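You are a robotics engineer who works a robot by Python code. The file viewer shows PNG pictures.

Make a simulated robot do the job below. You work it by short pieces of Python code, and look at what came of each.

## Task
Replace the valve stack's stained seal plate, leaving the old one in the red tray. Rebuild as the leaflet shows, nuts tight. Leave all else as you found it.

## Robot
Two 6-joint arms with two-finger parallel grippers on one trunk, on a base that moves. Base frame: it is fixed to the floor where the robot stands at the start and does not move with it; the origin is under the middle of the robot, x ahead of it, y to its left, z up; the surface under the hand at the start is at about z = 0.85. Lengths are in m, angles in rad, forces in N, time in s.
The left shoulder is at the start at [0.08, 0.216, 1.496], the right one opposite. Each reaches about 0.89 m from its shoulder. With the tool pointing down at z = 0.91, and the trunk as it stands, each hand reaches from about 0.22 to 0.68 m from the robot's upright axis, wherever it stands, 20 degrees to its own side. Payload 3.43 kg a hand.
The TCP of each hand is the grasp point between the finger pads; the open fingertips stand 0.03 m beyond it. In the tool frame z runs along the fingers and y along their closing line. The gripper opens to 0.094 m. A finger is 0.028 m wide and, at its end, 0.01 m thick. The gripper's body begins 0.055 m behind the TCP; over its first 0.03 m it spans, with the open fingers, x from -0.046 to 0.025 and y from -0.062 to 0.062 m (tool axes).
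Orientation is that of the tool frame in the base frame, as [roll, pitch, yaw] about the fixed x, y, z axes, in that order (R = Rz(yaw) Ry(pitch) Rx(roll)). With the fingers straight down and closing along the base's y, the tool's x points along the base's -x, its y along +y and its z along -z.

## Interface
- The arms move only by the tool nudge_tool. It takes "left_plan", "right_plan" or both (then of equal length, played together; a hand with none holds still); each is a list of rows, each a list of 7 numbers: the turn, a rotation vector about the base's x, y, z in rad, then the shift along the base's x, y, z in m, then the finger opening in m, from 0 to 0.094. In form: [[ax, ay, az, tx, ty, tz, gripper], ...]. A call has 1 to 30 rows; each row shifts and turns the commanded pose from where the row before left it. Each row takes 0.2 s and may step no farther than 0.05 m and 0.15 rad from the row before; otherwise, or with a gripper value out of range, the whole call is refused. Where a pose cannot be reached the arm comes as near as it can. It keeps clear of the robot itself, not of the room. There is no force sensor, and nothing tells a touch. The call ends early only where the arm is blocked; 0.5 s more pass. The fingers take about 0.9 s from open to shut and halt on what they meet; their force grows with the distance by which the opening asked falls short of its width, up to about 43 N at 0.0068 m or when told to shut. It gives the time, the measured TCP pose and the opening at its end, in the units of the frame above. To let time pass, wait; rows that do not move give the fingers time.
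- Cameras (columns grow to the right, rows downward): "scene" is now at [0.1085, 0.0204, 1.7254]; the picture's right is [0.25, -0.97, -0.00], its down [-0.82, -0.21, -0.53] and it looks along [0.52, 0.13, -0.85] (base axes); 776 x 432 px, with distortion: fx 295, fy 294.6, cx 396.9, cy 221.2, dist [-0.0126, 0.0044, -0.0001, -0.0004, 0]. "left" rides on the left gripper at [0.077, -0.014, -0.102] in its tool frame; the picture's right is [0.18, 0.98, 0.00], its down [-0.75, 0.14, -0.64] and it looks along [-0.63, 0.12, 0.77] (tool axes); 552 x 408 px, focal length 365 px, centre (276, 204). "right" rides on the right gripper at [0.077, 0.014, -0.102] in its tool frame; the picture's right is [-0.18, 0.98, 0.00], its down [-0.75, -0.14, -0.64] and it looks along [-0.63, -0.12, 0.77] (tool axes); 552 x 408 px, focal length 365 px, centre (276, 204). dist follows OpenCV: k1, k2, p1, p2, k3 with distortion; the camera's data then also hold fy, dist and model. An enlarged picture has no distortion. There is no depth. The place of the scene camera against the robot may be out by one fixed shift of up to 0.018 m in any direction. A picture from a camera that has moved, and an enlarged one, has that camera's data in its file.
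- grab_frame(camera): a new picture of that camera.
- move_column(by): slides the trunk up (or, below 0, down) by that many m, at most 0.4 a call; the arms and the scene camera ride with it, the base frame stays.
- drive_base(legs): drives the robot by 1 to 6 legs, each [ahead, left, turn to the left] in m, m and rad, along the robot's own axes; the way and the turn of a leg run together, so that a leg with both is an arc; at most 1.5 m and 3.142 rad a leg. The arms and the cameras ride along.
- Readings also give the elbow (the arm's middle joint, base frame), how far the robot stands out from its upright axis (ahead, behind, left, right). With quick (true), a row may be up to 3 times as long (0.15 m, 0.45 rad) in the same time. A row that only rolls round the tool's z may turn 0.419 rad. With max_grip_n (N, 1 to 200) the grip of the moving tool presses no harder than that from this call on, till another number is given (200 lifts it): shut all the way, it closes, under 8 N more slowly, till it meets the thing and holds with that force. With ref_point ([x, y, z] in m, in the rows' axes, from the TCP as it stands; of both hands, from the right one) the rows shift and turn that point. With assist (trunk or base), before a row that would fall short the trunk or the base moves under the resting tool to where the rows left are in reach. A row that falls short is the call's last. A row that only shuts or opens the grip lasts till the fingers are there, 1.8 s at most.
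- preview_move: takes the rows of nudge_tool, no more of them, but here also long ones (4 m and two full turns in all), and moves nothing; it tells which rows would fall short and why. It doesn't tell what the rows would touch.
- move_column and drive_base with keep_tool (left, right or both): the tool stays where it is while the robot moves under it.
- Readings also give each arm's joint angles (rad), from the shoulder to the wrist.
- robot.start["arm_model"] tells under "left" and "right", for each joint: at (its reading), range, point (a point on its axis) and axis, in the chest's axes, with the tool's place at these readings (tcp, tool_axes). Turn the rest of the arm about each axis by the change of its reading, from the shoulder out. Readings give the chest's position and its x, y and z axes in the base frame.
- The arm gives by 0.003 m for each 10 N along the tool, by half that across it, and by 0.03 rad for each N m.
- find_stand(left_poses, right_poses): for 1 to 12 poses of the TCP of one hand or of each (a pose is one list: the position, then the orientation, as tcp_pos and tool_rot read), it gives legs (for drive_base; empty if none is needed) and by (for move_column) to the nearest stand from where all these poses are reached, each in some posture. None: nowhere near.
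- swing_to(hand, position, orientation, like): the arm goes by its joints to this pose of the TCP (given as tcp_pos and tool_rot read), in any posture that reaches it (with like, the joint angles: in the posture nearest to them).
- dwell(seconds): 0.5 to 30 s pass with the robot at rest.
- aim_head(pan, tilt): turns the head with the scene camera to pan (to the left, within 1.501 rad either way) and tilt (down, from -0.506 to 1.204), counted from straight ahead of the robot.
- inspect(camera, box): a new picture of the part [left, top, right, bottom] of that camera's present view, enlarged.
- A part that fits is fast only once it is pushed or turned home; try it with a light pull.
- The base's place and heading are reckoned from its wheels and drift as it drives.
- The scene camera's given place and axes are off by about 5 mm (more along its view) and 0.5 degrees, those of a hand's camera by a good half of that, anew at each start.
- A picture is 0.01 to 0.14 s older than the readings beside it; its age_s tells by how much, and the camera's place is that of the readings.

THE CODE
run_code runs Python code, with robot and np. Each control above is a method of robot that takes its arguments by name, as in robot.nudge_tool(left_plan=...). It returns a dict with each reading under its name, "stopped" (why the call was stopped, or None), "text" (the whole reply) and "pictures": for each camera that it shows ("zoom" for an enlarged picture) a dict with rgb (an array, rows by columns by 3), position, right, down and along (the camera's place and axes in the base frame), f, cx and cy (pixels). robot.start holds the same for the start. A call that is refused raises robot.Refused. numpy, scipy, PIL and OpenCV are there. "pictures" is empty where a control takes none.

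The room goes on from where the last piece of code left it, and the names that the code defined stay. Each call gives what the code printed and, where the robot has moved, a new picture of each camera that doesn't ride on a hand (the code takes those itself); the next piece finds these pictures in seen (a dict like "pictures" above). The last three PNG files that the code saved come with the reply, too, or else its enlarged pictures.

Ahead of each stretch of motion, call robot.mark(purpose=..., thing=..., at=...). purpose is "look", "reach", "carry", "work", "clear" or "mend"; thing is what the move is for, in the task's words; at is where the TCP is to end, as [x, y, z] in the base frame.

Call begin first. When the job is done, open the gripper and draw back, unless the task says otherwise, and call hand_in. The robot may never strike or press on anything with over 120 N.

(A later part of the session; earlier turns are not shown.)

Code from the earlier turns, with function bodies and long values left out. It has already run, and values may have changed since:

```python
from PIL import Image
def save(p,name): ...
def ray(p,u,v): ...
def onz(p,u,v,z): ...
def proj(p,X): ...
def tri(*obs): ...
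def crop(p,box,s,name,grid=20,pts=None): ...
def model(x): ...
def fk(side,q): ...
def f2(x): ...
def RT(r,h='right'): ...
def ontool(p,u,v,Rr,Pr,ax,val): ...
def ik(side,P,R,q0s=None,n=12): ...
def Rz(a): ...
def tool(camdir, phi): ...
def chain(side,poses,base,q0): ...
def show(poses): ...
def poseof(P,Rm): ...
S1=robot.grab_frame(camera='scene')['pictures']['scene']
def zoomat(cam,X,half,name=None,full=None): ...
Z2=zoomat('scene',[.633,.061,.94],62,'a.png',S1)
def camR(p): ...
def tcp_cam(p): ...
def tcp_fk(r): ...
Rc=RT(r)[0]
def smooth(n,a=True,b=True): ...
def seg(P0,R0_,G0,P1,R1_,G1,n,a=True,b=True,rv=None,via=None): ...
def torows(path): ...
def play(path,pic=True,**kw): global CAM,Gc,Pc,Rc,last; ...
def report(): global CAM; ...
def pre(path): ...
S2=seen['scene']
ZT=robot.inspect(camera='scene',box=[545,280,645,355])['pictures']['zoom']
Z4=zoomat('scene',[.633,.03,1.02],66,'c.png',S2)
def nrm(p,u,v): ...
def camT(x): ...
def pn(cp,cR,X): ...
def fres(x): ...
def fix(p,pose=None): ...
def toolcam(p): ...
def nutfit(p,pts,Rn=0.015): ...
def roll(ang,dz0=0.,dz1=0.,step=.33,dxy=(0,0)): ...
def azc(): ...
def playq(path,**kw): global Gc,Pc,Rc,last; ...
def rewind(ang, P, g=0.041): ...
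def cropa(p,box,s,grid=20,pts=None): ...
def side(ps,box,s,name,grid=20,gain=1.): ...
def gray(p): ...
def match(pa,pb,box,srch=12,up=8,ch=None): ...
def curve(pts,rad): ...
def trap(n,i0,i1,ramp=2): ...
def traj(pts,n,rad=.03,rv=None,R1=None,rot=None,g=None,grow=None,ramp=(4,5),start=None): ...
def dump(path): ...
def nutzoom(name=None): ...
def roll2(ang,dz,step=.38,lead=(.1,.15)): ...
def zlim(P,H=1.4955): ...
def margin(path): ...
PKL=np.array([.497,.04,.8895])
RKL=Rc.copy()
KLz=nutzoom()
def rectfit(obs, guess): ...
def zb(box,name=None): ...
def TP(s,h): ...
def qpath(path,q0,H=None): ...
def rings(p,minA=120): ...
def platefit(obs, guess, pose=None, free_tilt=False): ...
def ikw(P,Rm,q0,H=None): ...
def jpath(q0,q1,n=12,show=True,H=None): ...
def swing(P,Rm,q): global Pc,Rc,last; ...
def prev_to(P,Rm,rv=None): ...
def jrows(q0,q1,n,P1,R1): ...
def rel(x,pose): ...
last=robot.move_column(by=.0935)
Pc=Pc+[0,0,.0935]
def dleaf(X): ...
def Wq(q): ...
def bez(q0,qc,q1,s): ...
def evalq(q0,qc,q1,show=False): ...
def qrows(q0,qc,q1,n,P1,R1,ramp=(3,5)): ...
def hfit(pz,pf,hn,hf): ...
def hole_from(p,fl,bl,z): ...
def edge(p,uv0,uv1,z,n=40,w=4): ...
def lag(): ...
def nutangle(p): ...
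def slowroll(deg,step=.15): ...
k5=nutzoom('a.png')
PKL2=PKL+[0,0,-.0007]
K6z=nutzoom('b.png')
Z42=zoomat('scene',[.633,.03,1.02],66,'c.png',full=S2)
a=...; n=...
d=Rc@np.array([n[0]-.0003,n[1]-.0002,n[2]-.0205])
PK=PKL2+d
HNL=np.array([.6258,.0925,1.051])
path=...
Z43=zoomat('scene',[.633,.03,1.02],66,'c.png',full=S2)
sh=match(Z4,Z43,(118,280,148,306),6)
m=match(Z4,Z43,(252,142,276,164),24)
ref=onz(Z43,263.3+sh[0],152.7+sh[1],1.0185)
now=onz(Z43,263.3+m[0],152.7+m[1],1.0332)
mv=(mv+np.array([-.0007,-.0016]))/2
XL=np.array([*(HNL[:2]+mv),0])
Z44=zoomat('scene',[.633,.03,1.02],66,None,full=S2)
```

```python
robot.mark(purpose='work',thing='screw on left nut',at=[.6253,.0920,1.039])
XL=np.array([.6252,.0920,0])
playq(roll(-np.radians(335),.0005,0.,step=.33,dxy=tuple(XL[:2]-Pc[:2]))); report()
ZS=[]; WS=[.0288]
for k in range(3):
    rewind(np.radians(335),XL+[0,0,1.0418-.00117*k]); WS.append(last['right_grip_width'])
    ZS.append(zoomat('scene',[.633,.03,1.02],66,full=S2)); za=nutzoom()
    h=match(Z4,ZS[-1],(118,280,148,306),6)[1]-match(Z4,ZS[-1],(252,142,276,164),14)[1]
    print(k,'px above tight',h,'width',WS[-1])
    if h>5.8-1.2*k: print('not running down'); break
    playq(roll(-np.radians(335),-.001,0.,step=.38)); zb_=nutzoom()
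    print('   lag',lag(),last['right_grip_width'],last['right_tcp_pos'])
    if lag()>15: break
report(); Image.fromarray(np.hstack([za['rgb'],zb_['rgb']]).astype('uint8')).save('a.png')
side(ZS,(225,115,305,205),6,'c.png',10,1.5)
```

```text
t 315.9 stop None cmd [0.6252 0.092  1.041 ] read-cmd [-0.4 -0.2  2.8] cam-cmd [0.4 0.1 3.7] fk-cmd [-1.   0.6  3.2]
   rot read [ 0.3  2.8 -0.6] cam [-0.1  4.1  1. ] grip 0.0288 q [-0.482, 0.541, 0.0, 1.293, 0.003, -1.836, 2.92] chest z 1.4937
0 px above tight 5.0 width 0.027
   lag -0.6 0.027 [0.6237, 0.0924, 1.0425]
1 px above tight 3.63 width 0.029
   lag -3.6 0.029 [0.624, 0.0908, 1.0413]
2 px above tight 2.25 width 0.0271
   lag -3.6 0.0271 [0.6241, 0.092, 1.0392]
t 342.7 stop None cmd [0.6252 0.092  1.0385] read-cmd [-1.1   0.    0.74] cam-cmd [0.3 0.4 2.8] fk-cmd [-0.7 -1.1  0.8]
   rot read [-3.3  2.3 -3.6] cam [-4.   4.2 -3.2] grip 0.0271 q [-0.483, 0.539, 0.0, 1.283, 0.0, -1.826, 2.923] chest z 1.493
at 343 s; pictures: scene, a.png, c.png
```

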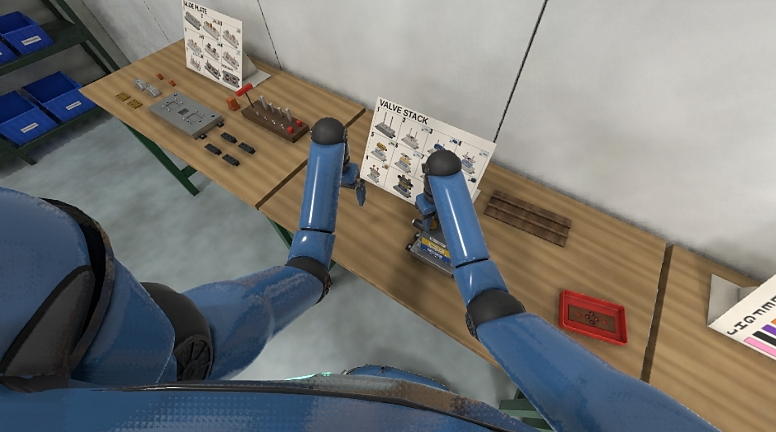

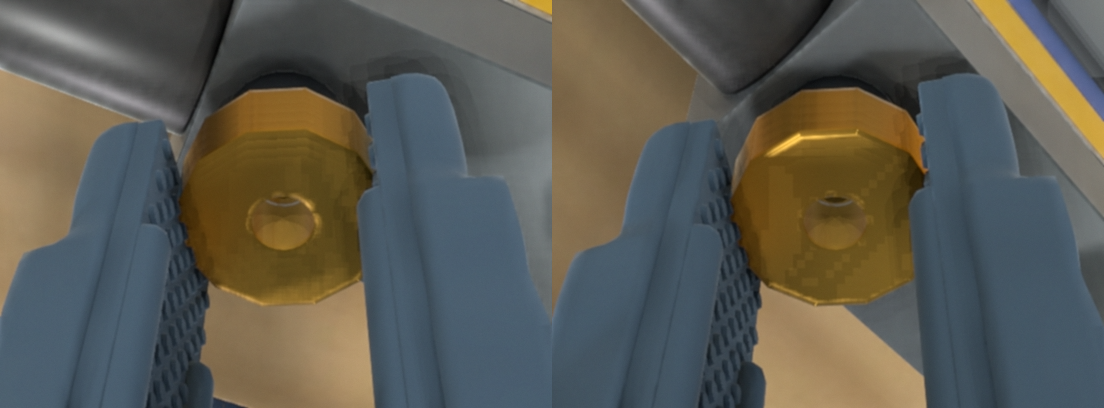

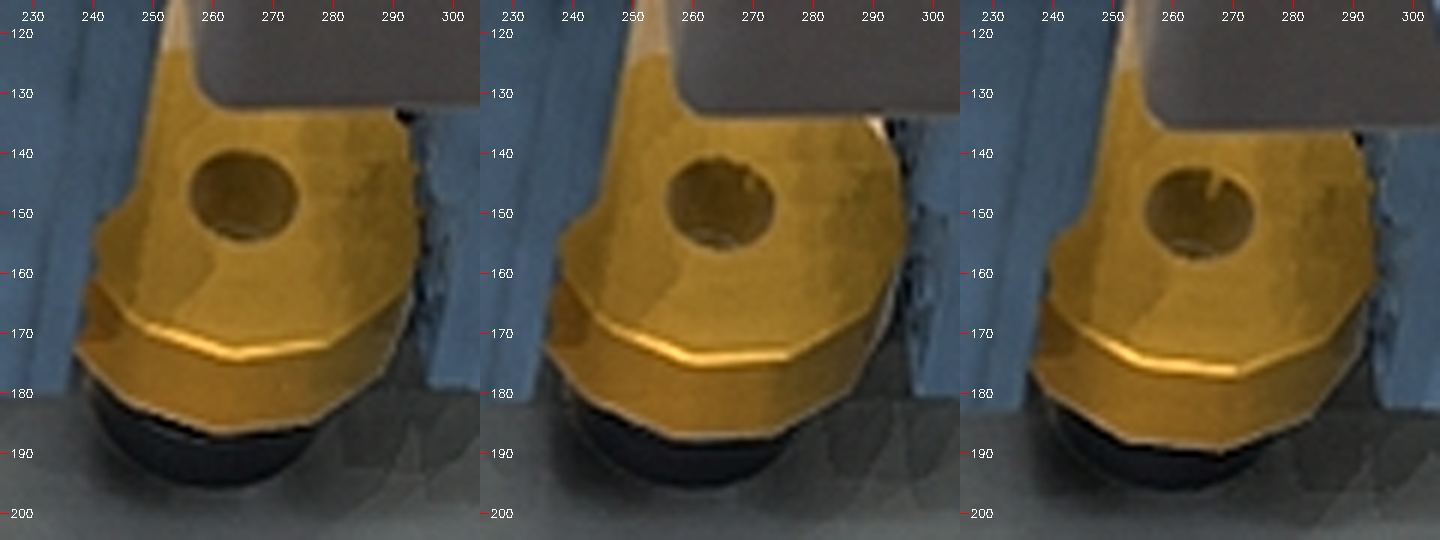

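```python
rewind(np.radians(270),XL+[0,0,1.0382]); k0=nutzoom(); print('start',lag(),last['right_grip_width'],nutangle(k0))
robot.mark(purpose='work',thing='tighten left nut',at=[.6252,.092,1.038])
playq(slowroll(-150,.22)); k1=nutzoom(); report(); print('150',lag(),nutangle(k1))
Image.fromarray(np.hstack([k0['rgb'],k1['rgb']]).astype('uint8')).save('a.png')
```

```text
start -8.8 0.0271 (np.float64(23.5), np.float64(0.349))
t 350.2 stop None cmd [0.6252 0.092  1.0382] read-cmd [ 0.4 -0.3  1.6] cam-cmd [-0.5  0.1  2.5] fk-cmd [-0.8 -0.9  2.2]
   rot read [-2.5 -2.1 13.2] cam [-2.6 -1.5 12.4] grip 0.027 q [-0.483, 0.536, 0.0, 1.286, -0.002, -1.824, 0.815] chest z 1.4947
150 13.2 (np.float64(20.5), np.float64(0.045))
at 350 s; pictures: scene, a.png
```

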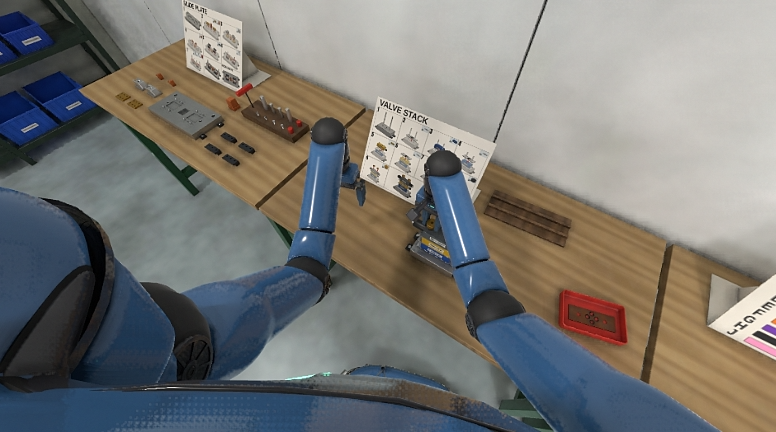

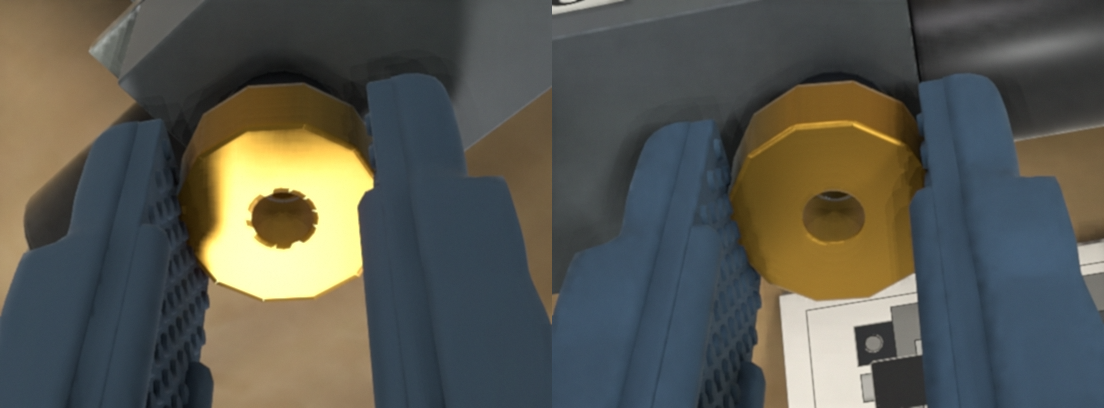

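```python
playq(slowroll(-24,.1)); k2=nutzoom(); report(); print('174',lag(),nutangle(k2))
Image.fromarray(np.hstack([k1['rgb'],k2['rgb']]).astype('uint8')).save('a.png')
```

```text
t 351.7 stop None cmd [0.6252 0.092  1.0382] read-cmd [ 0.8 -1.3  2.7] cam-cmd [-0.1 -0.2  2. ] fk-cmd [-0.1 -0.5  2.8]
   rot read [-4.3  1.6 15.9] cam [-5.4  0.4 16.2] grip 0.0287 q [-0.482, 0.539, 0.0, 1.283, 0.0, -1.826, 1.227] chest z 1.4948
174 15.9 (np.float64(20.0), np.float64(0.562))
at 352 s; pictures: scene, a.png
```

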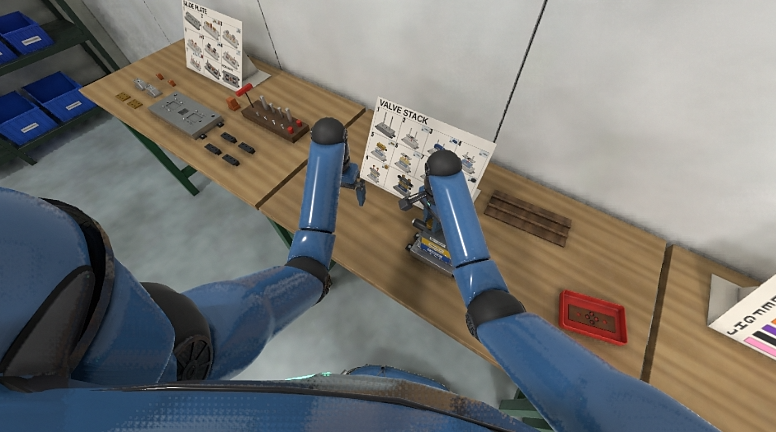

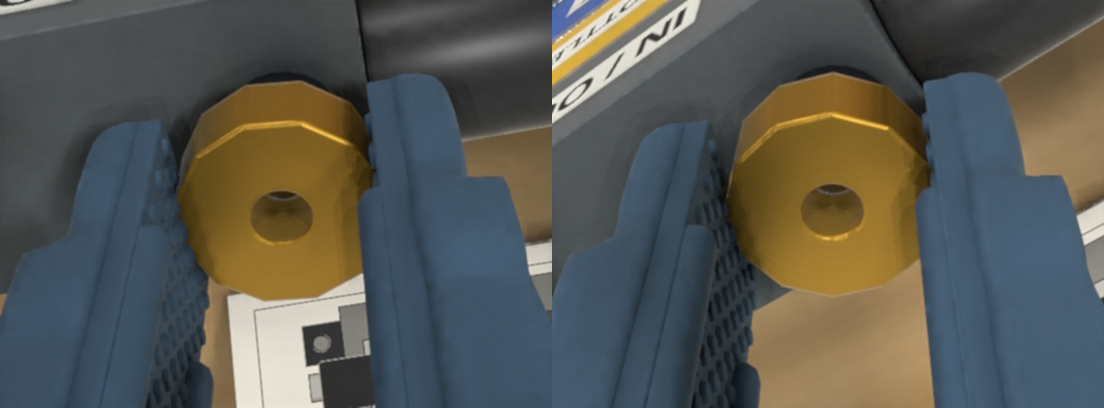

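```python
END=np.array([.73,-.13,1.068])
robot.mark(purpose='clear',thing='left nut',at=list(END))
playq([(Pc.copy(),Rc,.05)])
path=traj([[.6252,.092,1.068],END],14,rad=[.015],rv=[0,0,np.radians(200-azc()%360)],rot=(3,13),g=.094,grow=(4,8),ramp=(3,4)); margin(path); pre(path)
play(path)
F1=zoomat('scene',[.633,.061,.94],62,'a.png',S1)
F2=zoomat('scene',[.633,.03,1.02],66,None,full=S2)
F3=robot.inspect(camera='scene',box=[545,280,645,355])['pictures']['zoom']; save(F3,'b.png')
Image.fromarray(np.hstack([cropa(Z2,(160,50,600,436),2,40),cropa(F1,(160,50,600,436),2,40)])).save('c.png')
for nm,b in dict(nutL=(322,92,346,113),nutR=(464,168,489,191),inout=(318,188,420,260),thr=(310,226,408,294),chk=(303,260,398,326),core=(258,318,385,400),bolt=(524,332,551,358)).items(): print(nm,match(Z2,F1,b,6))
print('tray',match(ZT,F3,(185,45,250,100),10),match(ZT,F3,(520,330,590,390),10))
```

```text
least margin under wrist limit 0.0062
max step 0.026 0.089 14
every row is in reach
t 356.4 stop None cmd [ 0.73  -0.13   1.068] read-cmd [-1.8 -0.8  0.9] cam-cmd [-1.6  0.   1.3] fk-cmd [-1.6 -0.6  2.5]
   rot read [ 0.8 -4.  -7.5] cam [ 2.4 -4.3 -3.9] grip 0.0941 q [-0.005, 0.408, 0.0, 1.592, 0.0, -1.997, 0.056] chest z 1.4948
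nutL (4.25, -2.25, 0.98)
nutR (4.38, -2.25, 0.98)
inout (4.38, -2.62, 0.94)
thr (4.5, -2.62, 0.9)
chk (3.75, -2.88, 0.86)
core (3.5, -1.88, 0.95)
bolt (3.25, -1.62, 1.0)
tray (10.0, -10.0, -0.17) (2.12, -0.5, 1.0)
at 356 s; pictures: scene, a.png, b.png, c.png
```

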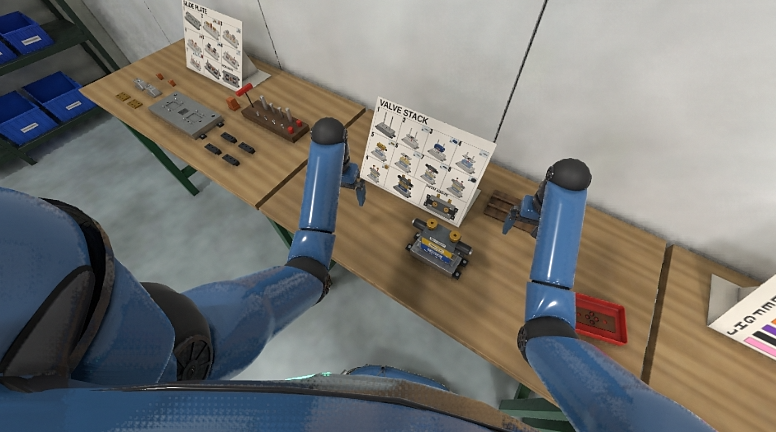

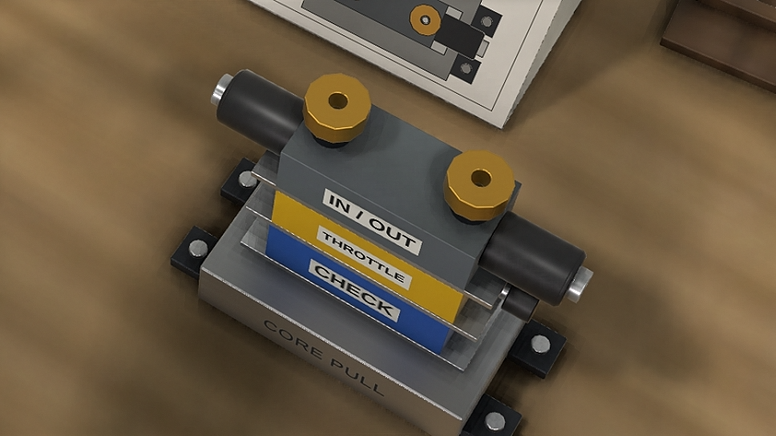

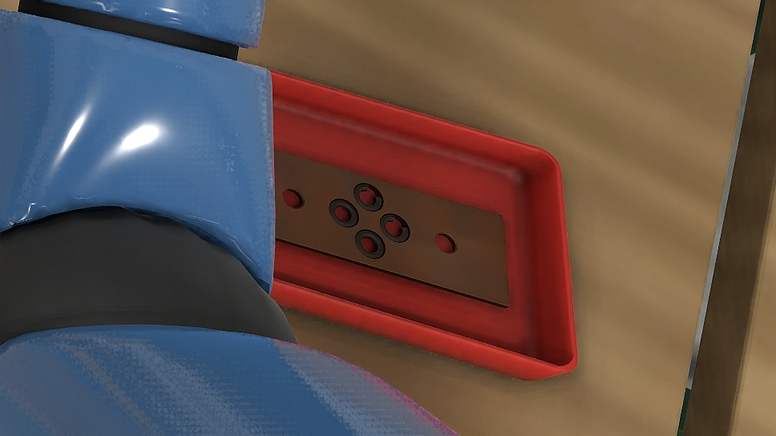

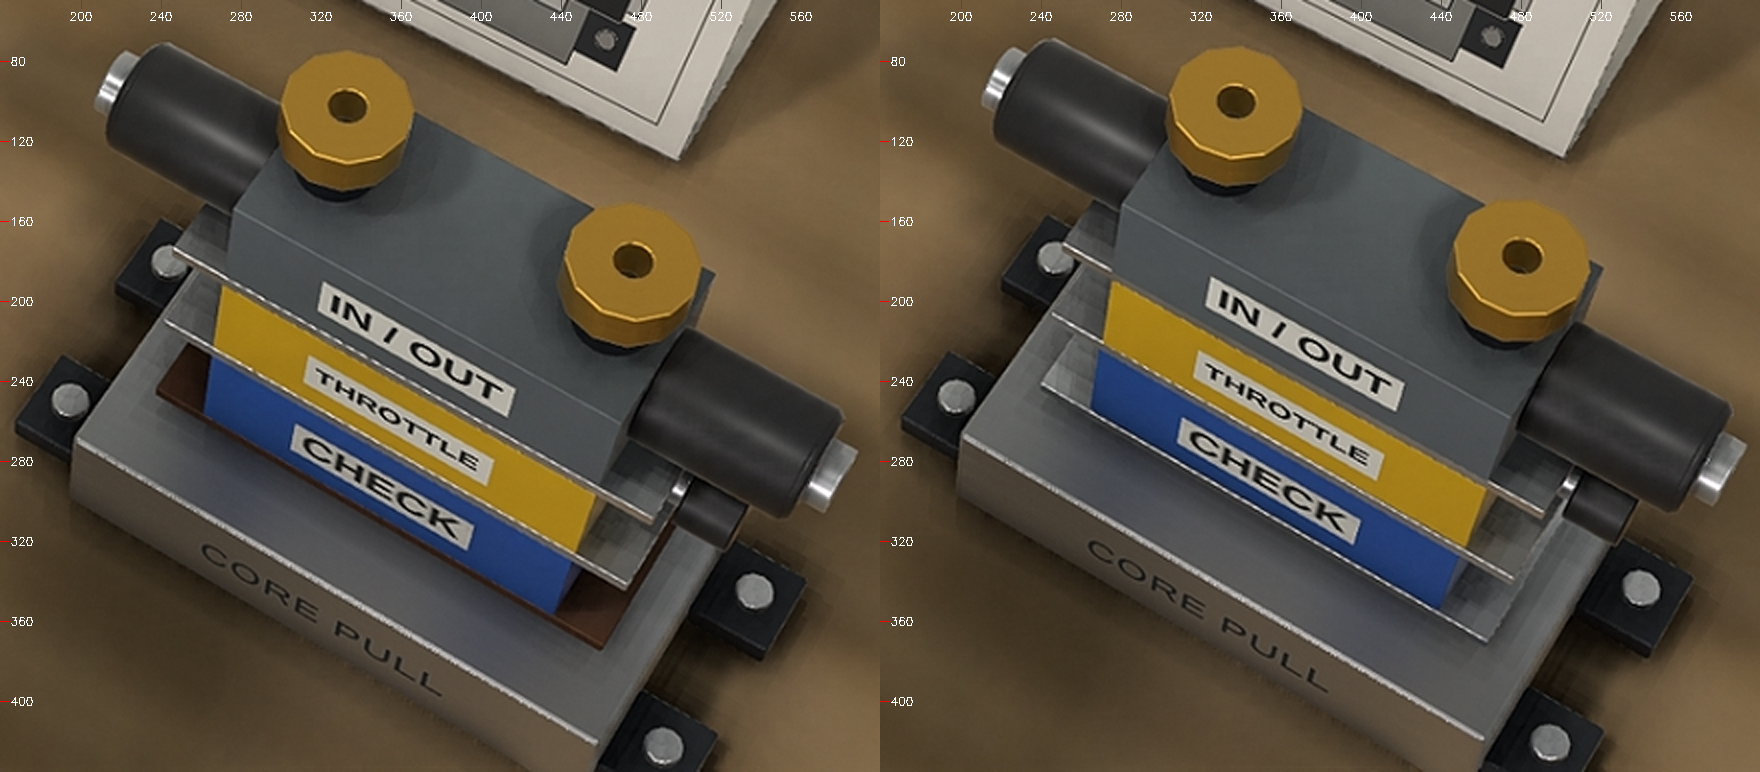

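Request:
hand_in()

```text
Handed in.
```

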